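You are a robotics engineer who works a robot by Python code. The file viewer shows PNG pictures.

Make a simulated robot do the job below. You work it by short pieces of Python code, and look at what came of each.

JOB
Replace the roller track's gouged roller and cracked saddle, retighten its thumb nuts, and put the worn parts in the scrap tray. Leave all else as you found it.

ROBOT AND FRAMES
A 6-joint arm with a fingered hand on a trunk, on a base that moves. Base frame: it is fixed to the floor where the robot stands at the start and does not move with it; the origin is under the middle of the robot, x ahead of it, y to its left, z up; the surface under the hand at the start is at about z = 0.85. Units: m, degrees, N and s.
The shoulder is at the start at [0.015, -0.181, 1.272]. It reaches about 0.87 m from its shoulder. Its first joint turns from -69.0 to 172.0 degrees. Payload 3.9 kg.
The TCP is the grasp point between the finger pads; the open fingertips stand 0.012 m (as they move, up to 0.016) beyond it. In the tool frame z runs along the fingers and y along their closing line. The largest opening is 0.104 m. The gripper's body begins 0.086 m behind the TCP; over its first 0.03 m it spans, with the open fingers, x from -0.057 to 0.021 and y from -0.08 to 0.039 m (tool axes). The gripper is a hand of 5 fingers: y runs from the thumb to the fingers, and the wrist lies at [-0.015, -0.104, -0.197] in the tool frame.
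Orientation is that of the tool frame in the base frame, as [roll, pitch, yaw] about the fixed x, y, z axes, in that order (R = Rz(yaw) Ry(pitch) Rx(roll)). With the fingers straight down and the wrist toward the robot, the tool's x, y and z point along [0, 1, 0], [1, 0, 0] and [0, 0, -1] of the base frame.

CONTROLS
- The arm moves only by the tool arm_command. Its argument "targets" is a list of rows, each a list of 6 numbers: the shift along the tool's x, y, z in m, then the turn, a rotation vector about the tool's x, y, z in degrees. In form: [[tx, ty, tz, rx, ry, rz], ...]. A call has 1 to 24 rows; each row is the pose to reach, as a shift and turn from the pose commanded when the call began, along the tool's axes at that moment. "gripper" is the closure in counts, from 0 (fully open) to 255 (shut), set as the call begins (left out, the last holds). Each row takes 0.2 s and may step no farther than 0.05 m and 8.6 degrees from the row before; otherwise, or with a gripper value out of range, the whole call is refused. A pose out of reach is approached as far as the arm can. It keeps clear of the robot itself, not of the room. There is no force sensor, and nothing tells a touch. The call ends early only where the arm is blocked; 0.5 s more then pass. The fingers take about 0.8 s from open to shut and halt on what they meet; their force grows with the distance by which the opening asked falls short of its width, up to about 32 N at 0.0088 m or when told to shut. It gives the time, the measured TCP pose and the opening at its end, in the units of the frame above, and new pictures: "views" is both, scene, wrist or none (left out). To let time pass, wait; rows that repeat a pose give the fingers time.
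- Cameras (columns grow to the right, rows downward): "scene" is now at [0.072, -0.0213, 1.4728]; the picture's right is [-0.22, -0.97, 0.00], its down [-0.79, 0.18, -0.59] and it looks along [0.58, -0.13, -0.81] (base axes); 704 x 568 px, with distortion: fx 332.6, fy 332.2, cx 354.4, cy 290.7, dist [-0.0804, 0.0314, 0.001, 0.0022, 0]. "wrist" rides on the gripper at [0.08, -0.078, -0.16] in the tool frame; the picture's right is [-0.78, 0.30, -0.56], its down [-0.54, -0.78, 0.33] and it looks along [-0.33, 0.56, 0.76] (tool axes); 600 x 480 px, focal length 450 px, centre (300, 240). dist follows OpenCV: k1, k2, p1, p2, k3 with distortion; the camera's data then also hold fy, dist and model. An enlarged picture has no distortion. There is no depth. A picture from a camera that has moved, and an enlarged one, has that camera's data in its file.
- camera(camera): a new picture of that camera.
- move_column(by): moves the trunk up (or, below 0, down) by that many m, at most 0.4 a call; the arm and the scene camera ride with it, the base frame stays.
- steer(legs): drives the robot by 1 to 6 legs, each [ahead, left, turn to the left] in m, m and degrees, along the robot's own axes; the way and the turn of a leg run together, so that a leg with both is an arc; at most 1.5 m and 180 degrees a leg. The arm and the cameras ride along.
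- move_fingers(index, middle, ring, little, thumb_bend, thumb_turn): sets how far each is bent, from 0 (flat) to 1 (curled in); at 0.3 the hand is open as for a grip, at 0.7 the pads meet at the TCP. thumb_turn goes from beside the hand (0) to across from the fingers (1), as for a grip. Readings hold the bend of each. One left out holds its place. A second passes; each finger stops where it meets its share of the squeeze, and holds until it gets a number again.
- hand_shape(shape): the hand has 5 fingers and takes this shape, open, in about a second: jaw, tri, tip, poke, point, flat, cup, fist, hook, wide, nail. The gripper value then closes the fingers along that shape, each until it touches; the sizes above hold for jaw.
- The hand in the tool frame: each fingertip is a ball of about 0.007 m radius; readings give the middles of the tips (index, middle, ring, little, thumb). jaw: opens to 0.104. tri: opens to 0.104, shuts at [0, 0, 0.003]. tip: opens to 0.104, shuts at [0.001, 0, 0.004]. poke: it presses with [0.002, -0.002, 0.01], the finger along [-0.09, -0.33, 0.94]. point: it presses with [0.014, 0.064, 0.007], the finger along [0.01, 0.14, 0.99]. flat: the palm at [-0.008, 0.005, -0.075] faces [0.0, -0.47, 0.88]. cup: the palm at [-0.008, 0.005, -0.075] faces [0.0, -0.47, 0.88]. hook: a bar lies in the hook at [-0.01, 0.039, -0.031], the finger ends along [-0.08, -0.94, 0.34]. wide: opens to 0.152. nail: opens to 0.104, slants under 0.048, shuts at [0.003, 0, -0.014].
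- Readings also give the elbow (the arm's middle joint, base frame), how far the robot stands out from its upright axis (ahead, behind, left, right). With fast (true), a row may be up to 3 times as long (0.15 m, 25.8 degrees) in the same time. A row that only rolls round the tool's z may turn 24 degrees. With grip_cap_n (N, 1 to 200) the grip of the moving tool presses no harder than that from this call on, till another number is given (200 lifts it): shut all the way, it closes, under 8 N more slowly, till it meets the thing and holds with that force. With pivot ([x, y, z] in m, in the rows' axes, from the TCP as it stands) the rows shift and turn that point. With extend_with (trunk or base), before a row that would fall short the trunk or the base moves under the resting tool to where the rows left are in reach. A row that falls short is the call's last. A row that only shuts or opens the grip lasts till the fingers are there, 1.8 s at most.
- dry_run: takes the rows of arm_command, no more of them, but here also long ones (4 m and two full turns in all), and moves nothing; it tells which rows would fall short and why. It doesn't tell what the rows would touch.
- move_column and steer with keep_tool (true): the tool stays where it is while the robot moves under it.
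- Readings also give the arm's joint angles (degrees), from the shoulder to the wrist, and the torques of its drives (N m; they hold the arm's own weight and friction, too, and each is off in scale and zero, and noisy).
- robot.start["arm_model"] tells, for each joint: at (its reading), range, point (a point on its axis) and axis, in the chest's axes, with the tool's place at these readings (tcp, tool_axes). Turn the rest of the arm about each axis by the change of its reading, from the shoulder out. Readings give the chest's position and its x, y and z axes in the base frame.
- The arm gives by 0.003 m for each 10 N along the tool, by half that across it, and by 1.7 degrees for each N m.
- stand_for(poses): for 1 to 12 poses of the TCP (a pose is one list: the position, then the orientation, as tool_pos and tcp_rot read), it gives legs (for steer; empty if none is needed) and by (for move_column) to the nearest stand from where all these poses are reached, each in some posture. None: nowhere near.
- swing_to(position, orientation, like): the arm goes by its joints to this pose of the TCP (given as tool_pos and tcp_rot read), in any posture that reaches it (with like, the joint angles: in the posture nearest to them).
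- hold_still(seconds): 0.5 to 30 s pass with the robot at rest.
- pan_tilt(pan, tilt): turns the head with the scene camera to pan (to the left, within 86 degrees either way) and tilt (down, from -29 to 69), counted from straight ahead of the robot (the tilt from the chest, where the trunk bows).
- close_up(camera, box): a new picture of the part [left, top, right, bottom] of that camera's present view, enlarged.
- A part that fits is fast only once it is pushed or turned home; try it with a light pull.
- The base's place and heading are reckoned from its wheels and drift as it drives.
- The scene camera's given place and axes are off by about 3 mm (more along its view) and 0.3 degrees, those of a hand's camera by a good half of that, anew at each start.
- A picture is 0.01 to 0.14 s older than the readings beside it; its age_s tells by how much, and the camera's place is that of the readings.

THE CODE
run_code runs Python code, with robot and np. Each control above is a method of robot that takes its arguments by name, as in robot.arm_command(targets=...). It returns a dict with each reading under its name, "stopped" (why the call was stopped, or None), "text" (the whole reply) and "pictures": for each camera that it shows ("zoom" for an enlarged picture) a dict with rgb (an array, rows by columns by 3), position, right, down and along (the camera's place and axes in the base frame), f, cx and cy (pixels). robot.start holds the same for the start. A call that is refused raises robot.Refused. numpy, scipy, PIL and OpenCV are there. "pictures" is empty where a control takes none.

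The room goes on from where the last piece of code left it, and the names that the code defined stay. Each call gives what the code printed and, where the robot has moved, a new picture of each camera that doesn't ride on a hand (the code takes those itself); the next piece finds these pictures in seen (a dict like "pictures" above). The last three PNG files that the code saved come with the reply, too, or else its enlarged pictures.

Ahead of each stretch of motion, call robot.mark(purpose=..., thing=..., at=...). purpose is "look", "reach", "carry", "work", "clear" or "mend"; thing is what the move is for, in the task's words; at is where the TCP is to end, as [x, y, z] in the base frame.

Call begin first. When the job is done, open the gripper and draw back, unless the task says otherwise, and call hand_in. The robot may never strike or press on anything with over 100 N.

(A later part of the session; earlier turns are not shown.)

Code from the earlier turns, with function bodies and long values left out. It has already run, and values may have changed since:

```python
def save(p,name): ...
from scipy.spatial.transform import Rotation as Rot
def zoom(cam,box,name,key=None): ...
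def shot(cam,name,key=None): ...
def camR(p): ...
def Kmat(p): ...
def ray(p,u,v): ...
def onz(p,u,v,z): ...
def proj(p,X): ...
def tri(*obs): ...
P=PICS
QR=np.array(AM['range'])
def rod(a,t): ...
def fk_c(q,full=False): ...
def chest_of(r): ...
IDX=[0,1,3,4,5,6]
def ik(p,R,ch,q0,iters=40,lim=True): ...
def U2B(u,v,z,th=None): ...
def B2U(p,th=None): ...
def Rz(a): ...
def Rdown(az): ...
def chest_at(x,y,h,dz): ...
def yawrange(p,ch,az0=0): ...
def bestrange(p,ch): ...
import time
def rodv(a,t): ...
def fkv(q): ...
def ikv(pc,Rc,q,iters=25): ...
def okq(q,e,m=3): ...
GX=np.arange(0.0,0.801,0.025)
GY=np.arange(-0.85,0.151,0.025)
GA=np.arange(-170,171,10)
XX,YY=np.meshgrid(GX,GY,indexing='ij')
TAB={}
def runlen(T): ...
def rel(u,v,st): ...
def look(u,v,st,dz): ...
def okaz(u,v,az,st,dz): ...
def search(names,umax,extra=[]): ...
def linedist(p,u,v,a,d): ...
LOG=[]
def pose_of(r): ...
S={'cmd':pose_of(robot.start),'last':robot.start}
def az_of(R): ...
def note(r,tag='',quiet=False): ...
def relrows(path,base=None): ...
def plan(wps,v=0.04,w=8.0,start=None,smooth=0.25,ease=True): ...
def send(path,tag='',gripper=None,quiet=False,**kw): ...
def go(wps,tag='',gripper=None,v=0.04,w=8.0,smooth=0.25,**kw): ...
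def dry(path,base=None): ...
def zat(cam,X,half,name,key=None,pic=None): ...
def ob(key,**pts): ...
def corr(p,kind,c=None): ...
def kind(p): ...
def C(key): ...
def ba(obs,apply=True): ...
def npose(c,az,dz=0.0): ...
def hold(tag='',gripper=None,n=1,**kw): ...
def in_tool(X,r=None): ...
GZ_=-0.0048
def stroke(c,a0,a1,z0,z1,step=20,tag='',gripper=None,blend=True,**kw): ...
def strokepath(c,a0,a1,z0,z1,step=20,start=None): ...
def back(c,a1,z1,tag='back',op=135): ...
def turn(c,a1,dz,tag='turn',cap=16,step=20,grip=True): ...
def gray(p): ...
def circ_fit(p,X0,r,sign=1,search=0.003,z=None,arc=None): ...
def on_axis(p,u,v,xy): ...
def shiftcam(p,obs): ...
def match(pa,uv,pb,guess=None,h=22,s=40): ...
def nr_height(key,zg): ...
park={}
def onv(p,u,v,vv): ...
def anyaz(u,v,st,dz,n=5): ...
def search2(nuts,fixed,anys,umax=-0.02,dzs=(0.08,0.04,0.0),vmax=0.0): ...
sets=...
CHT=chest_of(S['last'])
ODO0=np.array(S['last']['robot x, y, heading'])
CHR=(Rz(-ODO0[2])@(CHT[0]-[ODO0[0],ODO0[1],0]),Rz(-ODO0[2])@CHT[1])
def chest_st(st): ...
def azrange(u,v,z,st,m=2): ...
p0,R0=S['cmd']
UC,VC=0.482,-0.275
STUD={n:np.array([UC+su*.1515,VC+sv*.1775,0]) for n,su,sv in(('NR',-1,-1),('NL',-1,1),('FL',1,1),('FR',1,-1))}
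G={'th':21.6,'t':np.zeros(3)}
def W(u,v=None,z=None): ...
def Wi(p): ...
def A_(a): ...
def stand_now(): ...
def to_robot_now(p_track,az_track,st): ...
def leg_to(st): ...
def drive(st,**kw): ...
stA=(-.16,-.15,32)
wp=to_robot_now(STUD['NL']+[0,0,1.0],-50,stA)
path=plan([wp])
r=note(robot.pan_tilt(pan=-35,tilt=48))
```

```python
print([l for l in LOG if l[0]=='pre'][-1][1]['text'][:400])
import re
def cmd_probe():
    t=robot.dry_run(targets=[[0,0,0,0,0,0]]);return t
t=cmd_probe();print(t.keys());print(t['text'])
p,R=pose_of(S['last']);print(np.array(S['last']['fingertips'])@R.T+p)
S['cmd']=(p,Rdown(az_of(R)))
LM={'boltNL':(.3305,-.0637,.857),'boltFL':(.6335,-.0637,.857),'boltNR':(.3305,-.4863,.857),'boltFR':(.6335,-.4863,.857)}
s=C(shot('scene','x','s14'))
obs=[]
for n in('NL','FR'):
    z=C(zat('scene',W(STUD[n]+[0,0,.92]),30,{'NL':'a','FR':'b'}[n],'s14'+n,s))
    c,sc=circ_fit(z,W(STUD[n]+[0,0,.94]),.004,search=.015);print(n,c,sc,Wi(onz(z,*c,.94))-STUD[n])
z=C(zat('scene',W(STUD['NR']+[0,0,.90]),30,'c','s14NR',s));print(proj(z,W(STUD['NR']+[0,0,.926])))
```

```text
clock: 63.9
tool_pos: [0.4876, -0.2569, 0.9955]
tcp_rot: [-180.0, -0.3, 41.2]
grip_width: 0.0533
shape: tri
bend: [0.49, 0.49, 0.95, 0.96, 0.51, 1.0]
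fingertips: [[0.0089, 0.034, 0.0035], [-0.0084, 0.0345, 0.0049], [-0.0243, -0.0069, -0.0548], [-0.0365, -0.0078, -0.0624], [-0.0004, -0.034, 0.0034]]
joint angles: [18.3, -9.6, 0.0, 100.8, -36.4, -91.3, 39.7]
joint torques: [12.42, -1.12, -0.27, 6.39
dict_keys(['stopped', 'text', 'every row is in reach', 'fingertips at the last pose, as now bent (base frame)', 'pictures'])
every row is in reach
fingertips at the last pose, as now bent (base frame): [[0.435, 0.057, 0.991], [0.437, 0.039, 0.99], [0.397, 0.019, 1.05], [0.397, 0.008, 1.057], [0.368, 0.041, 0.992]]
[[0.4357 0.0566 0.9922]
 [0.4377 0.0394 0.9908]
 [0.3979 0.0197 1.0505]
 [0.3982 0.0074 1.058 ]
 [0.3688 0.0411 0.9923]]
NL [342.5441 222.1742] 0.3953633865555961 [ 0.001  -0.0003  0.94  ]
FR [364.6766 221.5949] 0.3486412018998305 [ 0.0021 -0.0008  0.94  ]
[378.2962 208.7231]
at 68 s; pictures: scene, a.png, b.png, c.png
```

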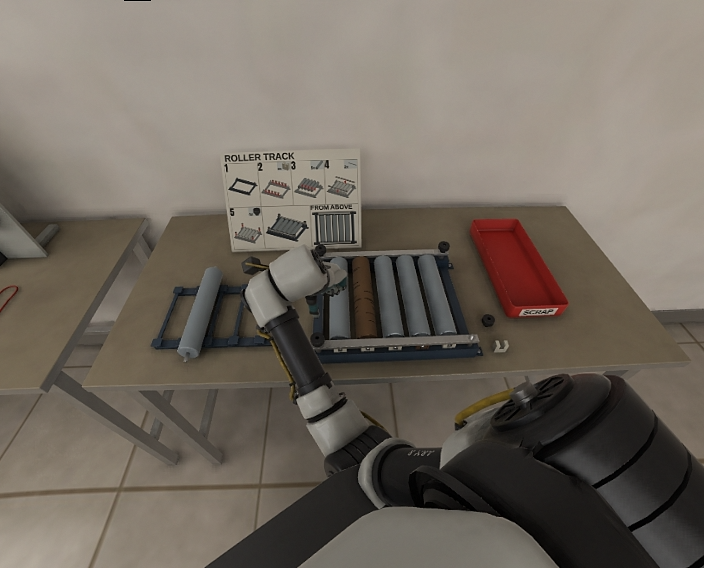

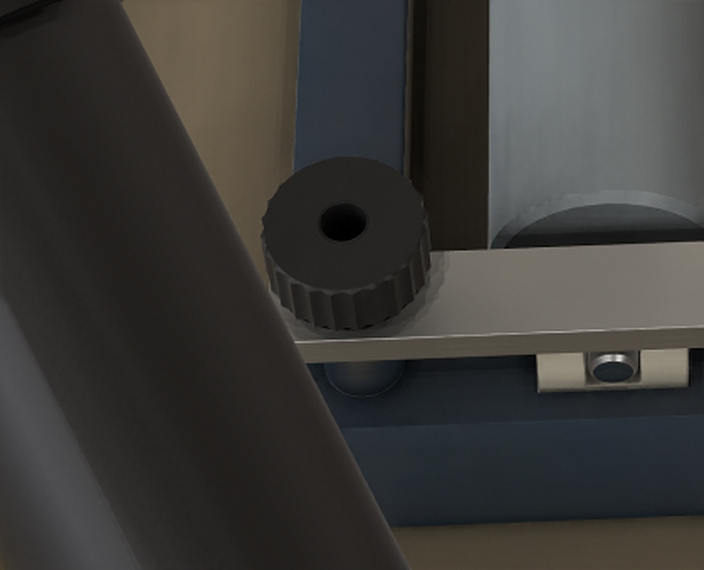

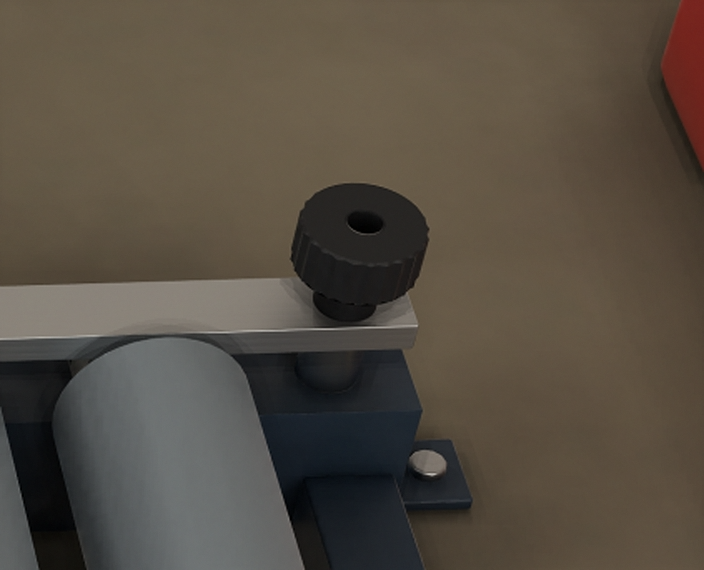

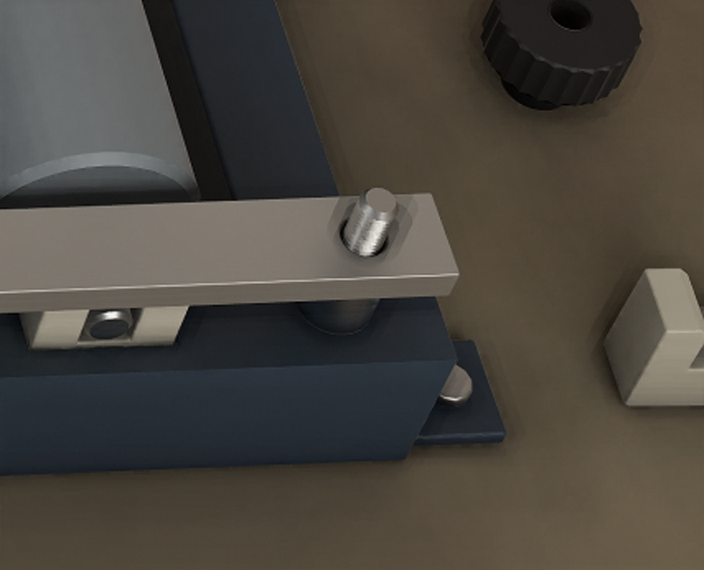

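```python
def sync_cmd():
    t=cmd_probe();ft=np.array(t['fingertips at the last pose, as now bent (base frame)']);p,R=pose_of(S['last']);Rc=Rdown(az_of(R))
    S['cmd']=((ft-np.array(S['last']['fingertips'])@Rc.T).mean(0),Rc);return S['cmd'][0]-p
print(sync_cmd())
def short_rows(txt):
    m=re.match(r'would fall short: rows? ([\d, ]+)',txt);return [int(x) for x in m.group(1).replace(' ','').split(',') if x] if m else []
def sweep(p,a0,sgn,n=16,step=10):
    t=dry([(p,Rdown(a0+sgn*step*k)) for k in range(n)]);sr=short_rows(t)
    why=re.search(r'\(row \d+: ([^;]+)',t)
    return (a0+sgn*step*(min(sr)-2) if sr else a0+sgn*step*(n-1)),(why.group(1)[:22] if why else '')
x0,y0,h0=S['last']['robot x, y, heading']
pn=W(STUD['NL']+[0,0,.936])
print('NL',Rz(-h0)@(pn-[x0,y0,0]),[ (round(a-G['th']),w) for a,w in(sweep(pn,h0+40,-1,24,7),sweep(pn,h0+40,1,16,5))])
t0=time.time()
for x in(.4,.45,.5,.55,.6):
    for y in(-.1,-.15,-.2,-.25,-.3):
        p=Rz(h0)@[x,y,.936]+[x0,y0,0];a,w=sweep(p,h0+60,-1,20)
        q,e=ik(p,Rdown(a-5),chest_of(S['last']),[30,0,0,80,-30,-90,-(a-h0)*.9],100,False)
        print(x,y,round(a-h0),w,q.round(0)[[0,1,3]])
print(time.time()-t0,S['last']['clock'])
```

```text
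[-0.0008 -0.0001 -0.0008]
NL [ 0.4366 -0.2184  0.936 ] [(37, 'the arm would meet the'), (132, 'joint 5 at its end (1 ')]
0.4 -0.1 70 the arm would meet the [  8.  -8. 114.]
0.4 -0.15 70 the arm would meet the [  7.   4. 115.]
0.4 -0.2 20 the arm would meet the [ -3.  -1. 122.]
0.4 -0.25 -10 the arm would meet the [ -4.  -2. 120.]
0.4 -0.3 -40 the arm would meet the [ -0.  -0. 113.]
0.45 -0.1 70 the arm would meet the [ 16.  -7. 103.]
0.45 -0.15 20 the arm would meet the [  6. -12. 112.]
0.45 -0.2 10 the arm would meet the [  5.  -5. 112.]
0.45 -0.25 -20 the arm would meet the [  5.  -5. 108.]
0.45 -0.3 -120 joint 5 at its end (1  [30. -4. 69.]
0.5 -0.1 70 the arm would meet the [24. -5. 91.]
0.5 -0.15 20 the arm would meet the [ 14. -10. 101.]
0.5 -0.2 -10 the arm would meet the [ 13. -10.  99.]
0.5 -0.25 -50 the arm would meet the [ 18. -10.  88.]
0.5 -0.3 -130  [44. -2. 46.]
0.55 -0.1 70 the arm would meet the [33. -4. 76.]
0.55 -0.15 10 the arm would meet the [ 21. -11.  89.]
0.55 -0.2 -20 the arm would meet the [ 22. -11.  85.]
0.55 -0.25 -130  [63. -7. 11.]
0.55 -0.3 -130  [63. -2. 11.]
0.6 -0.1 70 the arm would meet the [44. -4. 57.]
0.6 -0.15 -10 the arm would meet the [ 30. -13.  72.]
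0.6 -0.2 -100 joint 3 at its end (1  [ 61. -12.  11.]
0.6 -0.25 -100 joint 3 at its end (1  [62. -8. 11.]
0.6 -0.3 -100 joint 3 at its end (1  [62. -3. 11.]
39.95437836647034 68.4
at 68 s; pictures: scene
```

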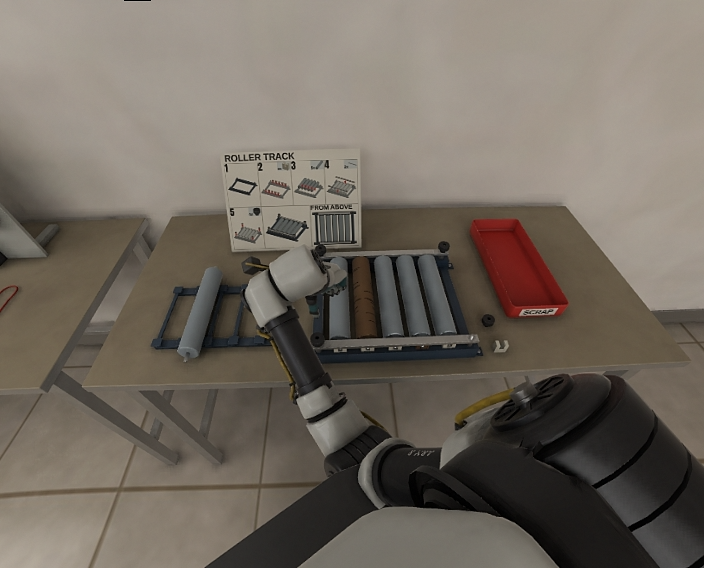

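```python
def okq(q,e,m=3):
    j2min=np.interp(q[:,0],[-5,0,5,13,22,30,45],[1,1,-3.5,-8,-9.5,-11,-13])
    return (e<1e-3)&np.all((q[:,IDX]>=QR[IDX,0]+m)&(q[:,IDX]<=QR[IDX,1]-m),1)&(q[:,3]>22)&(q[:,1]>j2min+m*.3)
GZ=[0.08,0.04,0.0]
for dz in GZ:
    ch=(CHR[0]+[0,0,dz-.08],CHR[1]);pc=(np.c_[XX.ravel(),YY.ravel(),np.full(XX.size,.936)]-ch[0])@ch[1]
    qs=np.tile([30,20,0,80,0,-80,0.],(len(pc),1));qz,e=ikv(pc,np.tile(ch[1].T@Rdown(0),(len(pc),1,1)),qs,30)
    T=np.zeros((len(pc),len(GA)),bool);T[:,17]=okq(qz,e,2)
    for s in(-1,1):
        q=qz
        for k in range(1,18):
            q,e=ikv(pc,np.tile(ch[1].T@Rdown(10*k*s),(len(pc),1,1)),q,6);T[:,17+s*k]=okq(q,e,2)
    TAB[dz]=T.reshape(len(GX),len(GY),-1)
RL={dz:runlen(TAB[dz]) for dz in GZ}
dz=0.08
print(dz,'   y:',' '.join('%4d'%round(y*1000) for y in GY[::-1][8:34]))
for i in range(12,28): print('%.3f    '%GX[i],' '.join('%4d'%v for v in RL[dz][i,::-1][8:34]))
sets['A']=(['NL'],[(.33,-.275,[0])],[(.315,-.005)])
sets['F3']=(['FL','FR'],[(.631,-.275,[0]),(.46,-.011,[90])],[(.6,-.535)])
for k,a in sets.items():
    o=search2(*a,vmax=0.06,dzs=(0.08,0.04));print(k,len(o))
    for x in o[:6]:print('   ',x)
```

```text
0.08    y:  -50  -75 -100 -125 -150 -175 -200 -225 -250 -275 -300 -325 -350 -375 -400 -425 -450 -475 -500 -525 -550 -575 -600 -625 -650 -675
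0.300        0    0    0    0   40   50   80   90  120  130   70   70   40   70    0   50   30   40   30   50   50   60   60   40   30   30
0.325        0    0    0    0   40   50   80   90  110  130  150  170  110   50   70   50    0   60   50   60   70    0    0    0   40   40
0.350        0    0    0    0   30   50   70   90  110  120  140  170  210  140  100   80   70   50   70   50   70   60   50   50  110  160
0.375        0    0    0   10   30   50   70   80  110  120  140  160  200  200  200  200  200  110  100  100  110  210  210  190  170  150
0.400        0    0    0   20   30   50   70   80   90  120  140  200  200  200  200  210  210  200  210  220  210  220  200  170  150  130
0.425        0    0   10   20   50   60   70   80   90  110  200  200  200  210  210  200  200  210  220  230  210  190  180  160  130  110
0.450        0    0   30   40   50   60   80   90  100  130  200  200  200  200  200  210  220  220  230  210  190  170  150  140  120  100
0.475        0   10   30   50   60   70   80  100  110  200  200  200  210  220  220  230  240  220  200  180  170  150  130  120  100    0
0.500       20   30   50   60   70   90  100  120  140  220  220  220  240  250  240  220  210  190  180  160  140  130  110   90    0   40
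0.525       50   70   80   80   90  100  120  130  170  250  250  240  230  220  210  200  180  170  150  140  120  110   90   70   30    0
0.550       40   60   80   90   90  110  120  140  220  220  210  210  200  190  180  170  160  140  130  110  100   80    0    0    0    0
0.575       40   50   60   80   90  100  110  200  200  190  190  180  180  160  150  140  140  120  110   90   70   50   10    0    0    0
0.600       40   50   60   70   80   90  110  170  160  160  150  150  140  140  130  120  110  100   80   60    0    0    0    0    0    0
0.625       20   30   50   60   70   90  150  140  140  140  130  130  120  110  100   90   80   60    0    0    0    0    0    0    0    0
0.650       20   30   40   60   70  100  110  110  120  110  110   90   90   80   70   50    0    0    0    0    0    0    0    0    0    0
0.675       10   20   30   50   70   80   90   80   80   80   70   70   50   40   20    0    0    0    0    0    0    0    0    0    0    0
A 1418
    (200, np.float64(1.0), 0.08, [-0.28, 0.06, 15.0], [210])
    (200, np.float64(1.0), 0.08, [-0.26, 0.06, 15.0], [250])
    (200, np.float64(1.0), 0.08, [-0.24, 0.06, 15.0], [220])
    (200, np.float64(1.0), 0.08, [-0.28, 0.02, 20.0], [240])
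    (200, np.float64(1.0), 0.08, [-0.28, 0.04, 20.0], [230])
    (200, np.float64(1.0), 0.08, [-0.28, 0.06, 20.0], [230])
N 529
    (200, np.float64(0.56), 0.08, [-0.28, -0.1, 25.0], [220, 220])
    (200, np.float64(0.56), 0.08, [-0.26, -0.08, 25.0], [250, 210])
    (200, np.float64(0.44), 0.04, [-0.3, -0.12, 25.0], [210, 210])
    (200, np.float64(0.44), 0.04, [-0.28, -0.08, 25.0], [240, 210])
    (np.float64(200.0), np.float64(0.33), 0.08, [-0.28, -0.14, 25.0], [200, 210])
    (np.float64(200.0), np.float64(0.33), 0.08, [-0.28, -0.12, 25.0], [200, 210])
N2 22
    (np.float64(80.0), np.float64(0.22), 0.08, [-0.14, 0.06, 10.0], [80, 210])
    (np.float64(70.0), np.float64(0.11), 0.04, [-0.18, 0.02, 15.0], [120, 70])
    (np.float64(70.0), np.float64(0.11), 0.04, [-0.18, 0.04, 15.0], [140, 70])
    (np.float64(60.0), np.float64(0.33), 0.08, [-0.12, 0.06, 10.0], [80, 60])
    (np.float64(60.0), np.float64(0.22), 0.08, [-0.14, -0.02, 20.0], [80, 60])
    (np.float64(60.0), np.float64(0.11), 0.08, [-0.16, 0.02, 15.0], [100, 60])
F 145
    (np.float64(150.0), np.float64(0.22), 0.04, [-0.06, -0.08, 30.0], [160, 150])
    (np.float64(150.0), np.float64(0.22), 0.04, [-0.06, -0.06, 30.0], [180, 150])
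    (np.float64(150.0), np.float64(0.11), 0.08, [-0.04, -0.06, 30.0], [160, 150])
    (np.float64(150.0), np.float64(0.11), 0.04, [-0.04, -0.04, 25.0], [190, 150])
    (np.float64(150.0), np.float64(0.11), 0.04, [-0.02, 0.0, 25.0], [210, 150])
    (np.float64(140.0), np.float64(0.22), 0.04, [-0.04, -0.02, 30.0], [190, 140])
F2 207
    (np.float64(170.0), np.float64(0.33), 0.04, [-0.06, -0.12, 30.0], [170, 170])
    (np.float64(170.0), np.float64(0.11), 0.04, [-0.04, -0.1, 25.0], [180, 170])
    (np.float64(160.0), np.float64(0.22), 0.08, [-0.02, -0.06, 25.0], [190, 160])
    (np.float64(150.0), np.float64(0.56), 0.08, [-0.04, -0.08, 30.0], [180, 150])
    (np.float64(150.0), np.float64(0.44), 0.04, [-0.02, -0.02, 25.0], [220, 150])
    (np.float64(150.0), np.float64(0.44), 0.04, [-0.06, -0.08, 30.0], [160, 150])
T 15
    (200, np.float64(0.22), 0.04, [-0.12, -0.6, 50.0], [])
    (200, np.float64(0.11), 0.08, [-0.08, -0.6, 50.0], [])
    (200, np.float64(0.11), 0.08, [-0.08, -0.5, 50.0], [])
    (200, np.float64(0.11), 0.08, [-0.08, -0.48, 50.0], [])
    (200, np.float64(0.11), 0.08, [-0.1, -0.6, 55.0], [])
    (200, np.float64(0.11), 0.08, [-0.1, -0.54, 55.0], [])
T2 0
S 248
    (200, np.float64(0.89), 0.04, [-0.12, 0.06, 25.0], [])
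    (200, np.float64(0.89), 0.04, [-0.1, 0.04, 25.0], [])
    (200, np.float64(0.89), 0.04, [-0.14, 0.06, 30.0], [])
    (200, np.float64(0.89), 0.04, [-0.16, 0.0, 35.0], [])
    (200, np.float64(0.89), 0.04, [-0.12, -0.06, 35.0], [])
    (200, np.float64(0.78), 0.08, [-0.1, 0.04, 25.0], [])
F3 655
    (np.float64(190.0), np.float64(0.33), 0.08, [-0.02, -0.14, 30.0], [190, 200])
    (np.float64(170.0), np.float64(0.44), 0.04, [-0.04, -0.1, 25.0], [180, 170])
    (np.float64(170.0), np.float64(0.44), 0.04, [-0.02, -0.08, 25.0], [200, 170])
    (np.float64(170.0), np.float64(0.44), 0.04, [-0.06, -0.12, 30.0], [170, 170])
    (np.float64(170.0), np.float64(0.11), 0.04, [-0.02, -0.08, 20.0], [180, 170])
    (np.float64(160.0), np.float64(0.56), 0.08, [-0.02, -0.06, 25.0], [190, 160])
at 68 s; pictures: none, as the robot has not moved
```

```python
def send(path,tag='',gripper=None,quiet=False,check=True,**kw):
    r=None
    if check:
        for i in range(0,len(path),24):
            t=dry(([path[j] for j in np.linspace(0,i-1,min(i,0)).astype(int)] if i else [])+path[i:i+24]) if i==0 else dry(path)
            if not t.startswith('every row'):print(t);raise RuntimeError('dry run falls short')
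    for i in range(0,len(path),24):
        ch=path[i:i+24];a=dict(targets=relrows(ch),**kw)
        if gripper is not None and i==0:a['gripper']=int(gripper)
        r=robot.arm_command(**a);S['cmd']=ch[-1];note(r,tag,quiet)
        if r['stopped'] or 'short' in r['text'] or np.linalg.norm(pose_of(r)[0]-ch[-1][0])>0.015:
            print(r['text']);raise RuntimeError('stopped or short')
    return r
stA=(-.25,-.045,25)
print(azrange(*STUD['NL'][:2],.937,stA),azrange(*STUD['NL'][:2],.97,stA),azrange(.33,-.275,.915,stA),azrange(.315,-.005,.875,stA))
robot.mark(purpose='reach',thing='near left thumb nut',at=W(STUD['NL']+[0,0,.935]).tolist())
r=drive(stA)
s=C(shot('scene','x','s15'))
for n in('NL','FR','FL'):
    z=C(zat('scene',W(STUD[n]+[0,0,.92]),30,{'NL':'a','FR':'b','FL':'c'}[n],'s15'+n,s))
    c,sc=circ_fit(z,W(STUD[n]+[0,0,.94]),.004,search=.015);print(n,c,sc,Wi(onz(z,*c,.94))-STUD[n])
x0,y0,h0=S['last']['robot x, y, heading'];pn=W(STUD['NL']+[0,0,.937])
print('NL',Rz(-h0)@(pn-[x0,y0,0]),[ (round(a-G['th']),w) for a,w in(sweep(pn,h0-30,-1,24,5),sweep(pn,h0+20,1,24,5))])
```

```text
[(-95, 125)] [(-85, 115)] [(-105, 130), (140, 140)] [(-95, -90), (10, 135)]
drive t70.1 p [0.306  0.036  0.9955] az-2.2 err mm [ 8.4 -0.1  0.6] deg [0.2  0.09 0.1 ] w 0.0533 tq [13.05, -2.77, -0.53, 5.79, -1.16, 0.59, 0.02] 
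leg [-0.034  0.136 -7.5  ] now [-0.2557 -0.0459 25.    ] [0.538, 0.308, 0.288, 0.321] None
NL [344.5205 220.2454] 0.38557427068789646 [ 0.0014 -0.0002  0.94  ]
FR [356.6257 218.8526] 0.3041048620208616 [ 0.0029 -0.001   0.94  ]
FL [352.0749 221.8949] 0.32491394780761534 [ 0.0021 -0.0003  0.94  ]
NL [ 0.5095 -0.2945  0.937 ] [(-120, ''), (155, 'joint 3 at its end (1 ')]
at 70 s; pictures: scene, a.png, b.png, c.png
```

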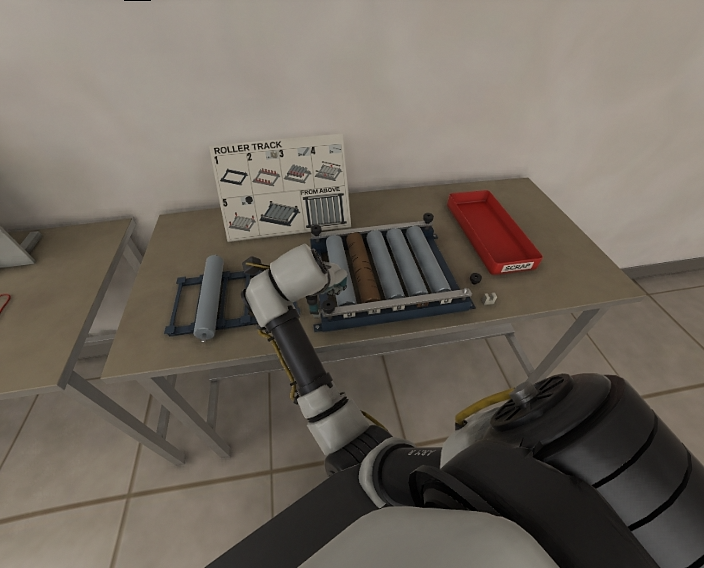

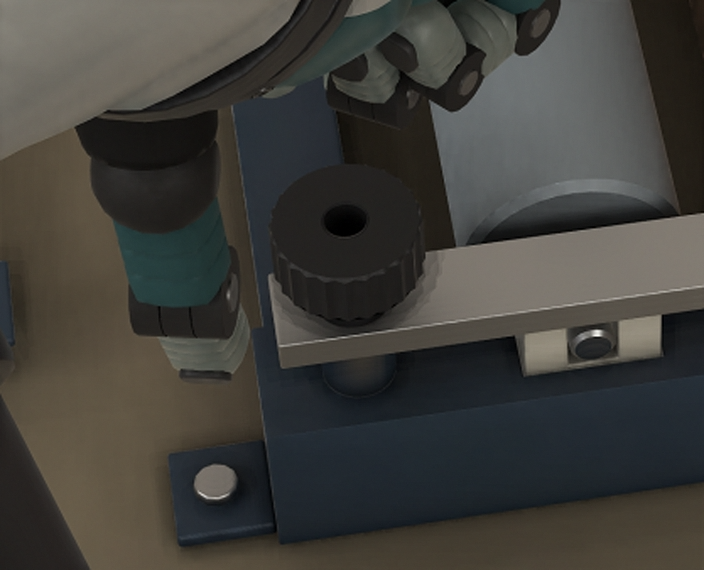

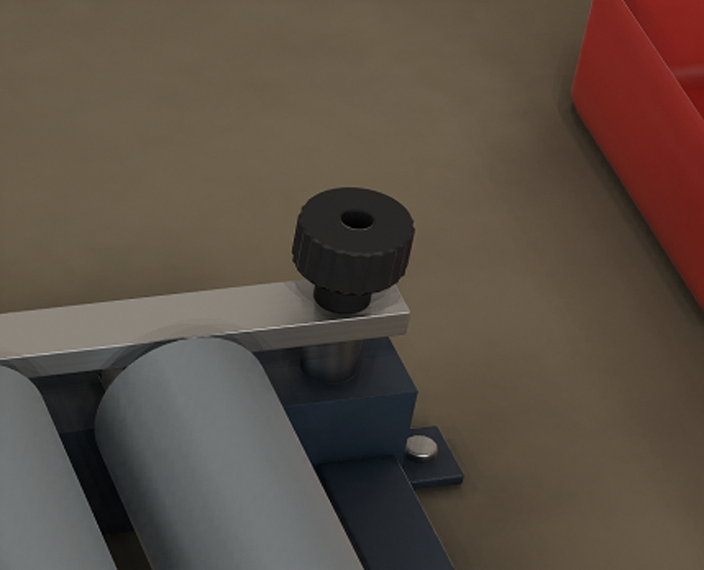

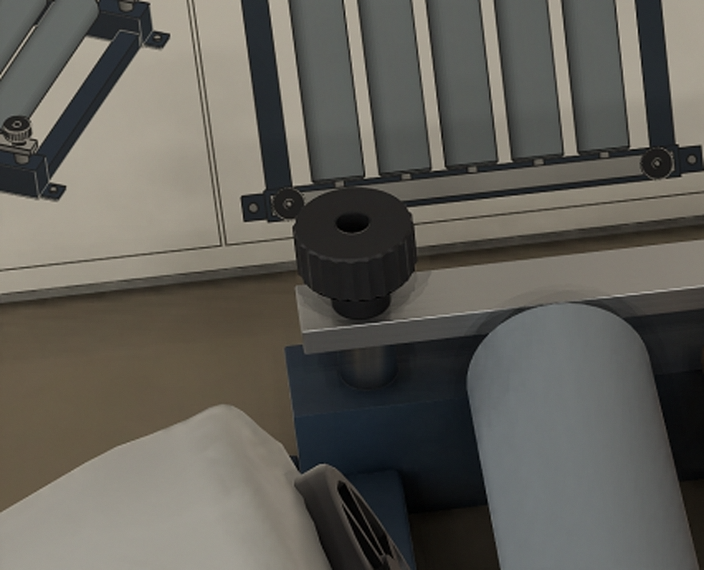

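```python
print(sync_cmd())
G['t']=G['t']+Rz(G['th'])@[.0014,-.0003,0]
nut=W(STUD['NL']+[0,0,.94])
for a in(-110,-100,-90,120,130,140):print(a,ik(nut+[0,0,GZ_],Rdown(A_(a)),chest_of(S['last']),[30,10,0,70,0,-100,-(a-25)*.9],100,False)[0].round())
r=go([npose(nut,A_(-85),0.03)],'above NL')
def find_nut(Xg,name='a',key='wz',search=.006,half=70):
    z=C(zat('wrist',Xg,half,name,key));c,sc=circ_fit(z,Xg,.004,search=search);Xn=onz(z,*c,Xg[2]);print('nut px',c.round(1),'score %.2f'%sc,'off mm',((Xn-Xg)*1e3).round(1));return Xn
n2=find_nut(nut,'a','w16z');shot('wrist','b','w16')
```

```text
[-0.0013  0.0025 -0.0006]
-110 [  45.   -3.    0.   44.  -29. -116.  131.]
-100 [  41.   -4.    0.   51.  -34. -113.  120.]
-90 [  37.   -5.    0.   57.  -38. -109.  110.]
120 [  40.   19.    0.   62.   53. -109.  -93.]
130 [  45.   17.    0.   54.   48. -113. -105.]
140 [  50.   15.    0.   45.   42. -115. -117.]
above NL t72.2 p [0.345  0.0321 0.9708] az-63.5 err mm [-0.2 -0.2  0.8] deg [-0.18 -0.09 -0.1 ] w 0.0533 tq [16.86, -0.48, -0.21, 6.57, -1.28, -0.15, 0.04] 
nut px [310.  256.5] score 0.41 off mm [-1.5  1.9  0. ]
at 72 s; pictures: scene, a.png, b.png
```

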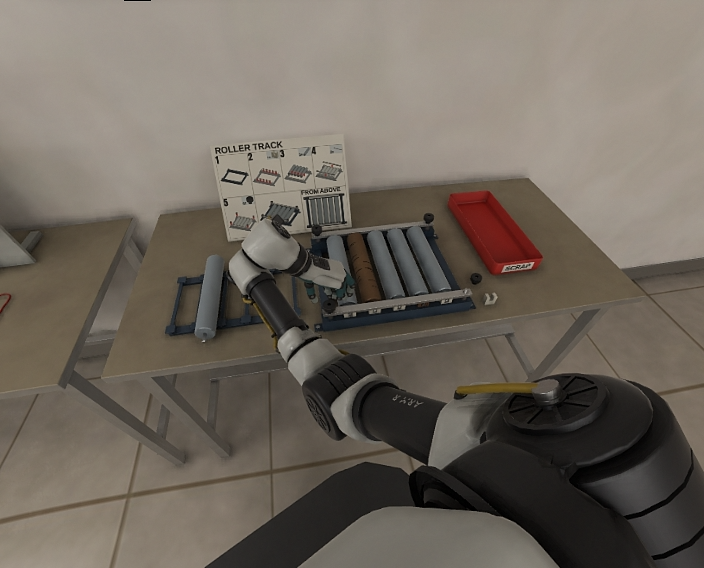

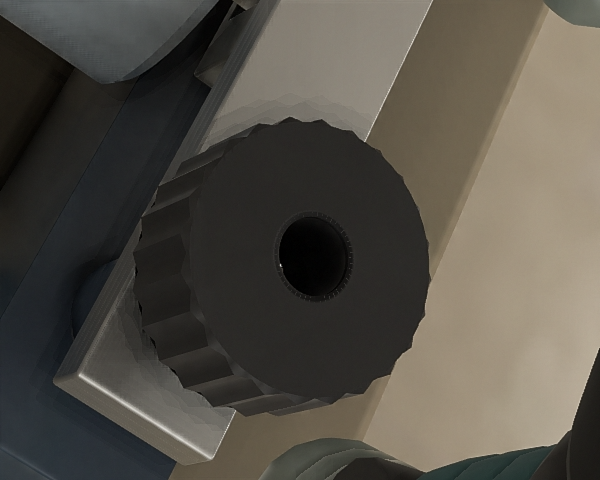

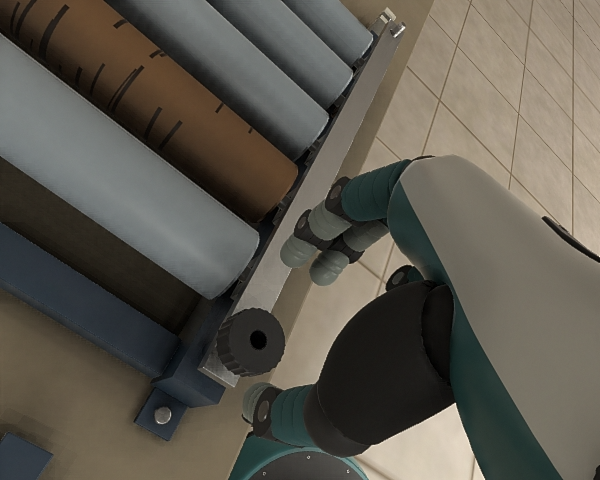

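```python
nut=0.25*nut+0.75*n2
a0,a1=A_(-100),A_(130)
r=go([npose(nut,A_(-95),0.012),npose(nut,a0,GZ_)],'at NL',v=0.015,gripper=130);S['az']=a0
m0=find_nut(nut,'a','w17z')
robot.mark(purpose='work',thing='near left thumb nut',at=nut.tolist())
r=turn(nut,a1,0.001,cap=32,step=18)
m1=find_nut(nut+[0,0,.0009],'b','w18z');shot('wrist','c','w18')
print(r['fingertips'])
```

```text
at NL t73.5 p [0.3443 0.0345 0.935 ] az-78.5 err mm [-0.   1.  -0.2] deg [-0.1  -0.02 -0.1 ] w 0.0506 tq [17.82, -0.08, -0.58, 5.78, -1.2, -0.4, 0.04] 
nut px [310.3 226.8] score 0.39 off mm [ 0.6 -0.9  0. ]
would fall short: row 12, 13, 14, 15 (row 12: joint 5 at its end (1 is at the shoulder); short by 0.002 m and 166.0 degrees; another posture of the arm reaches the last pose; with extend_with the robot looks for a place from which the rows are in reach)
fingertips at the last pose, as now bent (base frame): [[0.311, 0.04, 0.932], [0.319, 0.055, 0.932], [0.362, 0.05, 0.991], [0.368, 0.06, 0.998], [0.373, 0.016, 0.933]]
Traceback (most recent call last):
  File "code37", line 7, in <module>
    r=turn(nut,a1,0.001,cap=32,step=18)
  File "code22", line 14, in turn
    if grip:r=send([S['cmd']]+strokepath(c,a0,a1,z0,z0+dz,step),tag,gripper=255,grip_cap_n=cap)
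              ~~~~^^^^^^^^^^^^^^^^^^^^^^^^^^^^^^^^^^^^^^^^^^^^^^^^^^^^^^^^^^^^^^^^^^^^^^^^^^^^^
  File "code35", line 7, in send
    if not t.startswith('every row'):print(t);raise RuntimeError('dry run falls short')
                                              ^^^^^^^^^^^^^^^^^^^^^^^^^^^^^^^^^^^^^^^^^
RuntimeError: dry run falls short
at 74 s; pictures: scene, a.png
```

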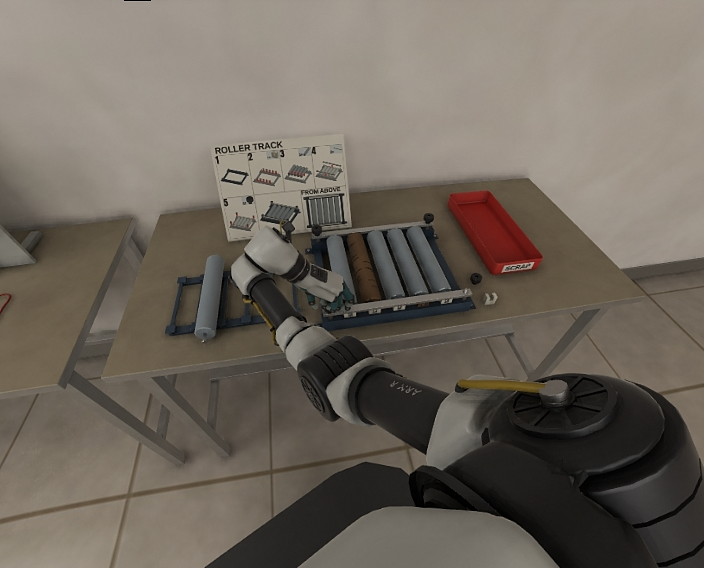

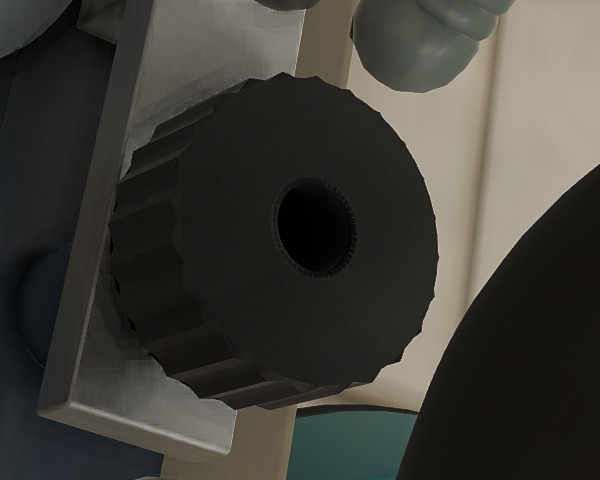

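```python
def relrows(path,base=None):
    p0,R0=base or S['cmd'];out=[];prev=np.zeros(3)
    for p,R in path:
        rv=np.degrees(Rot.from_matrix(R0.T@R).as_rotvec());n=np.linalg.norm(rv)
        if n>1e-6:
            alt=rv*(1-360/n)
            if np.linalg.norm(alt-prev)<np.linalg.norm(rv-prev):rv=alt
        prev=rv;out.append(np.r_[R0.T@(p-p0),rv].round(5).tolist())
    return out
nut=0.5*(nut+m0)
r=turn(nut,a1,0.001,cap=32,step=18)
m1=find_nut(nut+[0,0,.0009],'b','w18z');shot('wrist','c','w18')
print(r['fingertips'])
```

```text
turn t78.3 p [0.3452 0.0325 0.9372] az151.5 err mm [1.3 1.5 1. ] deg [ 0.62 -0.11 -0.1 ] w 0.0199 tq [17.88, 4.5, -0.25, 6.15, -0.52, 0.32, -0.07] 
nut px [304.6 248.4] score 0.44 off mm [ 1.2 -1.1  0. ]
[[0.0091, 0.0176, 0.0049], [-0.0099, 0.018, 0.004], [-0.0247, -0.0035, -0.0654], [-0.0375, -0.0052, -0.07], [0.0002, -0.0192, 0.0014]]
at 78 s; pictures: scene, b.png, c.png
```

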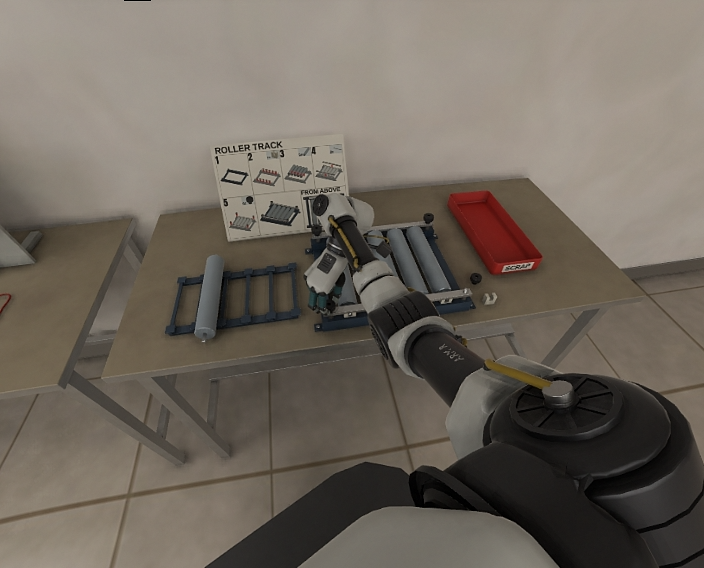

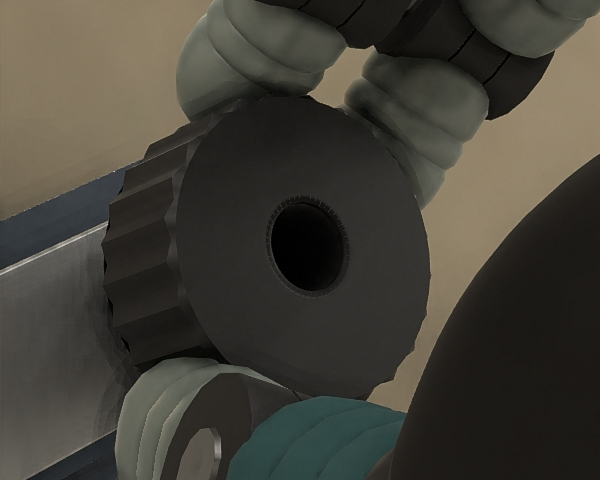

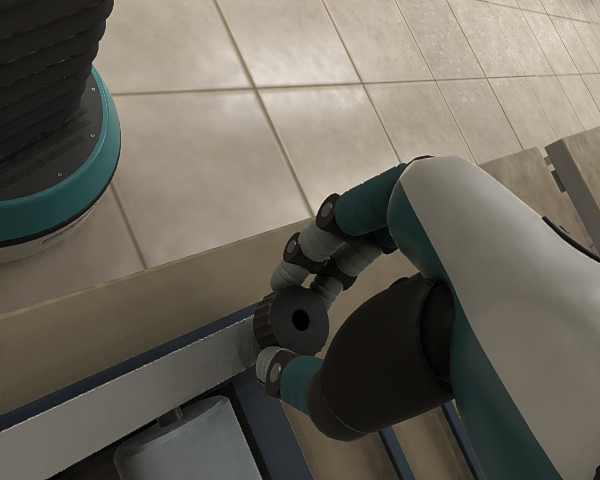

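```python
nut[:2]=0.7*nut[:2]+0.3*m1[:2]
class Riser:
    def __init__(s,box,feats,key):
        s.box=box;s.ref=zoom('wrist',box,'ref',key);s.p=C(s.ref)
        s.f=[(np.array(proj(s.p,onz(C(fullw),u,v,z))),onz(C(fullw),u,v,z)) for u,v,z in feats]
    def meas(s,nut,zg,name='a',pic=None):
        z=pic or zoom('wrist',s.box,name,'tmp');obs=[];sc=[]
        for uv,Xk in s.f:
            m,q=match(s.ref,uv,z,h=18,s=30);obs.append((Xk,*m));sc.append(round(float(q),2))
        q=shiftcam(C(z),obs);c,s_=circ_fit(q,np.r_[nut[:2],zg],.004,search=.005)
        return on_axis(q,*c,nut)[2],sc,round(s_,2)
fullw=P['w18']
ri=Riser([120,270,370,470],[(225,398,.90),(172,416,.90)],'refNL')
z1=ri.meas(nut,.941,pic=ri.ref);print(z1)
def unscrew(nut,a0,a1,n,k0=1,ri=None,zref=None):
    per=abs(a1-a0)/360*.0014
    for k in range(k0,n):
        back(nut,a0,GZ_+k*per-.0005)
        turn(nut,a1,per+(0.0035 if k==n-1 else 0.0005))
        if ri:
            m=ri.meas(nut,zref+k*per+(.002 if k==n-1 else 0));print('stroke',k+1,'rise since first mm %.2f'%((m[0]-zref)*1e3),m[1:])
unscrew(nut,a0,a1,5,1,ri,z1[0])
```

```text
(np.float64(0.9399768948883646), [1.0, 1.0], np.float64(0.39))
back t82.3 p [0.3448 0.033  0.9364] az-78.4 err mm [-0.2  0.2  0.8] deg [-0.04 -0.31 -0.  ] w 0.0494 tq [17.92, 0.02, -0.39, 5.76, -1.23, -0.2, 0.03] 
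turn t86.4 p [0.3431 0.0298 0.9371] az151.9 err mm [-1.2 -0.9  0.1] deg [ 0.31 -0.05  0.3 ] w 0.0233 tq [17.26, 4.23, -0.55, 6.09, -0.48, 0.35, -0.06] 
stroke 2 rise since first mm 0.78 ([0.98, 0.99], np.float64(0.39))
back t90.9 p [0.3464 0.0325 0.9367] az-78.6 err mm [ 1.4 -0.3  0.2] deg [-0.04  0.2  -0.2 ] w 0.0487 tq [18.2, -0.95, -0.55, 5.95, -1.21, -0.22, 0.09] 
turn t95.1 p [0.3437 0.0322 0.9384] az151.8 err mm [-0.6  1.5  0.5] deg [ 0.35 -0.19  0.2 ] w 0.0233 tq [18.32, 4.75, -0.27, 6.56, -0.72, 0.39, -0.13] 
stroke 3 rise since first mm 1.43 ([0.99, 0.99], np.float64(0.41))
back t99.0 p [0.3449 0.0324 0.9374] az-78.5 err mm [-0.1 -0.4  0. ] deg [-0.1  -0.02 -0.1 ] w 0.0491 tq [17.99, -0.27, -0.42, 5.42, -1.17, -0.19, 0.05] 
turn t103.2 p [0.3433 0.0321 0.9388] az151.8 err mm [-1.   1.4  0. ] deg [ 0.35 -0.19  0.2 ] w 0.0233 tq [18.62, 5.47, -0.52, 5.97, -0.66, 0.7, -0.15] 
stroke 4 rise since first mm 2.23 ([0.98, 0.99], np.float64(0.39))
back t107.1 p [0.3456 0.0339 0.9374] az-78.4 err mm [ 0.6  1.1 -0.9] deg [ 0.06 -0.29  0.  ] w 0.0495 tq [17.97, 0.17, -0.51, 5.9, -1.22, -0.4, 0.06] 
turn t111.3 p [0.3435 0.0321 0.942 ] az151.9 err mm [-0.8  1.4 -0.7] deg [ 0.49 -0.15  0.3 ] w 0.0215 tq [18.88, 5.07, -0.54, 6.38, -0.28, 0.09, -0.06] 
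stroke 5 rise since first mm 6.49 ([0.98, 0.97], np.float64(0.41))
at 111 s; pictures: scene, ref.png, a.png
```

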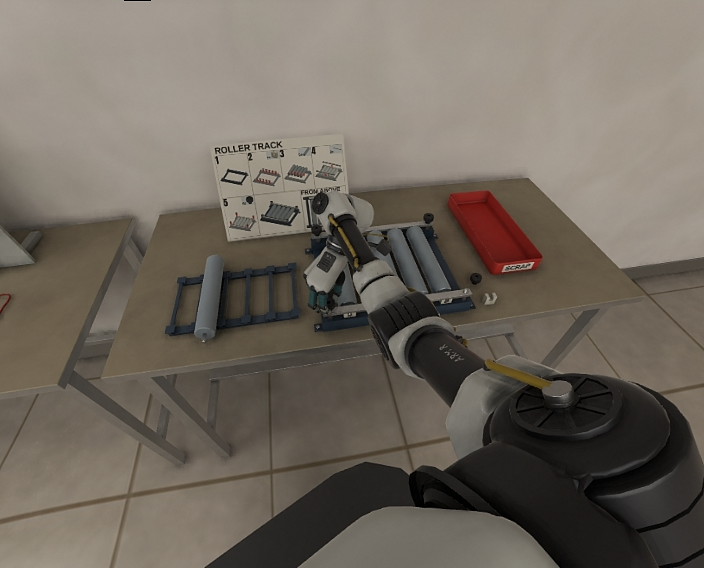

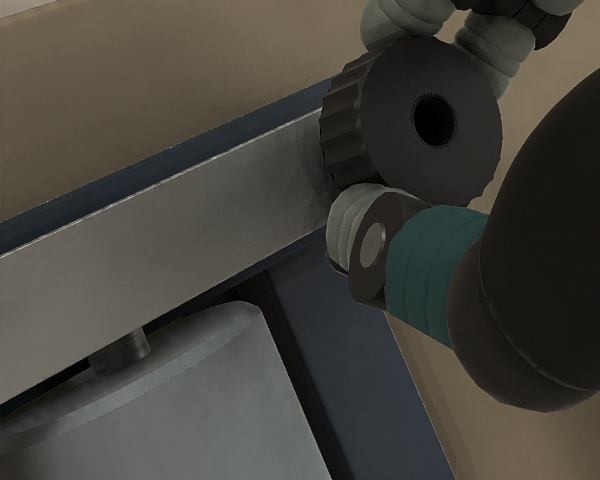

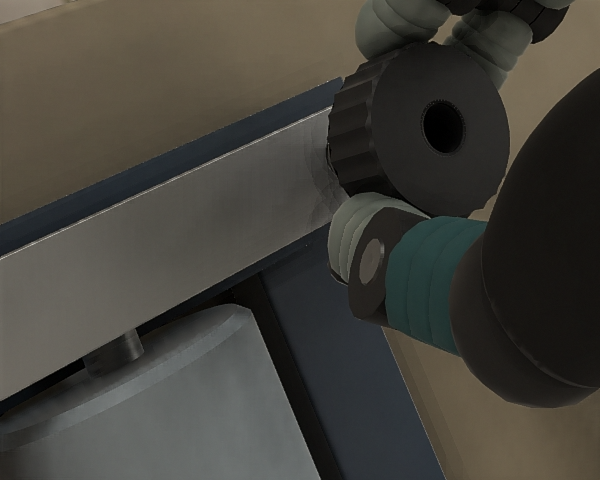

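```python
st=stand_now();print(st,azrange(.31,.10,.874,st),azrange(.31,.10,.95,st))
s=C(shot('scene','x','s19'))
z=C(zat('scene',W(.46,.09,.87),85,'c','s19rack',s))
park['NL']=np.array([.308,.10,.85]);park['NR']=np.array([.415,-.532,.85])
pk=W(park['NL']);a=A_(85)
robot.mark(purpose='carry',thing='near left thumb nut',at=(pk+[0,0,.024]).tolist())
p0,R0=S['cmd']
r=go([(p0+[0,0,.022],Rdown(a1-3))],'lift',v=0.008)
def held_nut(name='a',key='hn'):
    p,R=pose_of(S['last']);Xg=p+R@[-.001,.0005,-.004];z=C(zat('wrist',Xg,70,name,key));c,sc=circ_fit(z,Xg,.004,search=.007)
    return z,c,sc
z,c,sc=held_nut();p,R=pose_of(S['last']);print(c,sc,in_tool(onz(z,*c,p[2]+.004)))
zat('scene',nut,30,'b','s19z')
```

```text
(np.float64(-0.25729620738188785), np.float64(-0.045408107022341646), 25.0) [(50, 110)] [(55, 130)]
lift t112.6 p [0.3459 0.0317 0.9617] az148.4 err mm [ 1.6  1.  -3. ] deg [ 0.09 -0.05 -0.2 ] w 0.022 tq [17.9, 3.79, -0.43, 5.94, 0.07, -0.05, 0.04] 
[323.2562 259.6319] 0.39206470849081027 [-0.0029 -0.0013 -0.004 ]
at 113 s; pictures: scene, c.png, a.png, b.png
```

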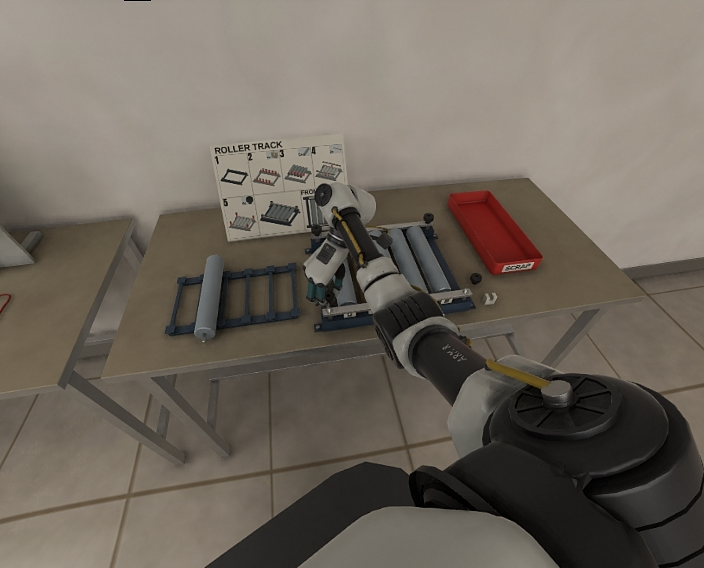

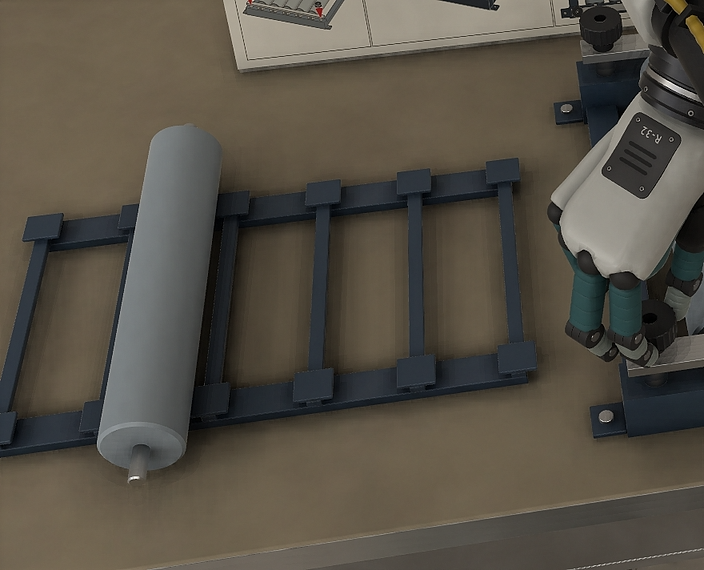

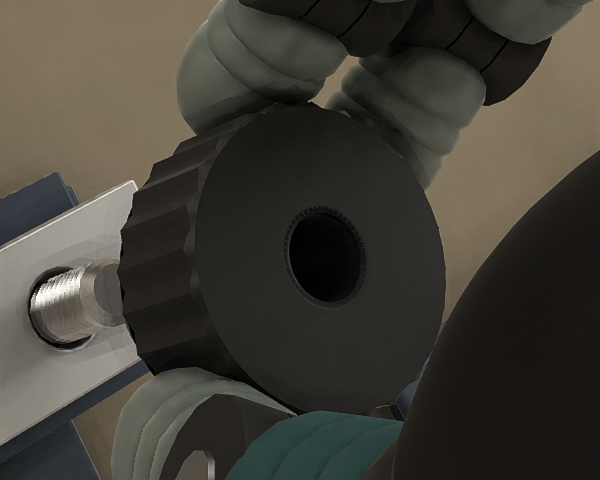

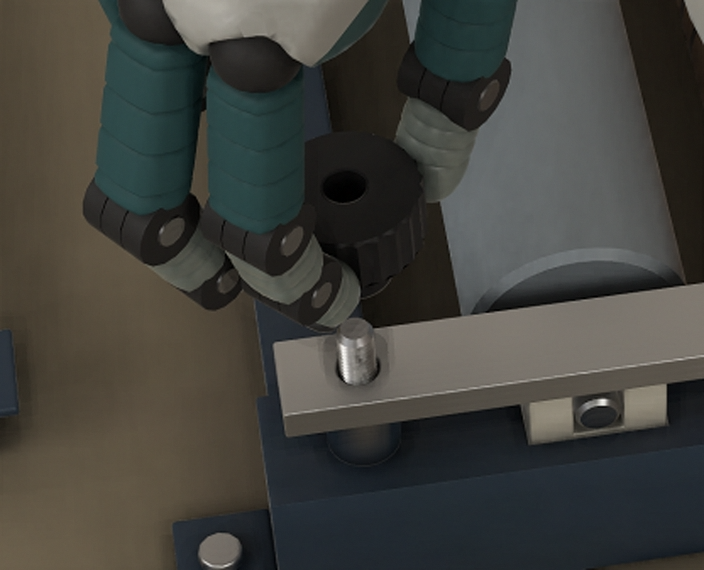

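```python
Xn,e=tri((z,*c),(C('s19z'),345,186));hn=in_tool(Xn);print('nut in hand',hn,e)
def to_track(p,th,t):
    q=dict(p);M=Rz(-th);q['position']=M@(np.array(p['position'])-t)
    for k in('right','down','along'):q[k]=M@np.array(p[k])
    return q
def T_(key): return to_track(C(key),G['th'],G['t'])
pa=to_track(C('s_rack'),21.6,np.zeros(3));pb=T_('s19rack')
for n,a_,b_ in(('p1n',(612,220),(518,356)),('p1f',(527,55),(503,171)),('p2n',(526,268),(416,371)),('p2f',(450,94),(414,182)),('p3n',(437,320),(313,385)),('axle',(300,499),(136,482)),('boltNL',None,(606,417))):
    if a_:print(n,tri((pa,*a_),(pb,*b_)))
    else:print(n,onz(pb,*b_,.857))
def put_nut(pk,a,hn,via,tag):
    zt=.85+.028+hn[2]-.0006
    path=plan(via+[npose(pk,a,0.05)],v=0.04);path+=plan([npose(pk,a,zt-.85)],v=0.008,start=path[-1])
    return send(path,tag)
r=put_nut(pk,a,hn,[npose(W(.32,0.0,.85),A_(105),0.12),npose(pk,a+5,0.095)],'set NL')
zoom('wrist',[200,250,400,410],'a','w20z');zat('scene',pk+[0,0,.02],30,'b','s20z')
```

```text
nut in hand [-0.0017 -0.0024 -0.006 ] [0.0001, 0.0001]
p1n (array([ 0.3789, -0.012 ,  0.8699]), [0.0, 0.0])
p1f (array([ 0.5678, -0.0107,  0.859 ]), [0.0001, 0.0001])
p2n (array([0.3832, 0.0552, 0.8636]), [0.0002, 0.0002])
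p2f (array([0.5611, 0.0552, 0.8651]), [0.0008, 0.0008])
p3n (array([0.3812, 0.12  , 0.8661]), [0.0002, 0.0002])
axle (array([0.3119, 0.216 , 0.8835]), [0.0002, 0.0002])
boltNL [ 0.3293 -0.0637  0.857 ]
set NL t115.6 p [0.2509 0.2057 0.8708] az106.5 err mm [ 0.7  0.1 -0.6] deg [ 0.41  0.02 -0.1 ] w 0.022 tq [17.31, -0.94, -0.35, 7.17, -0.03, 0.52, 0.07]
at 116 s; pictures: scene, a.png, b.png
```

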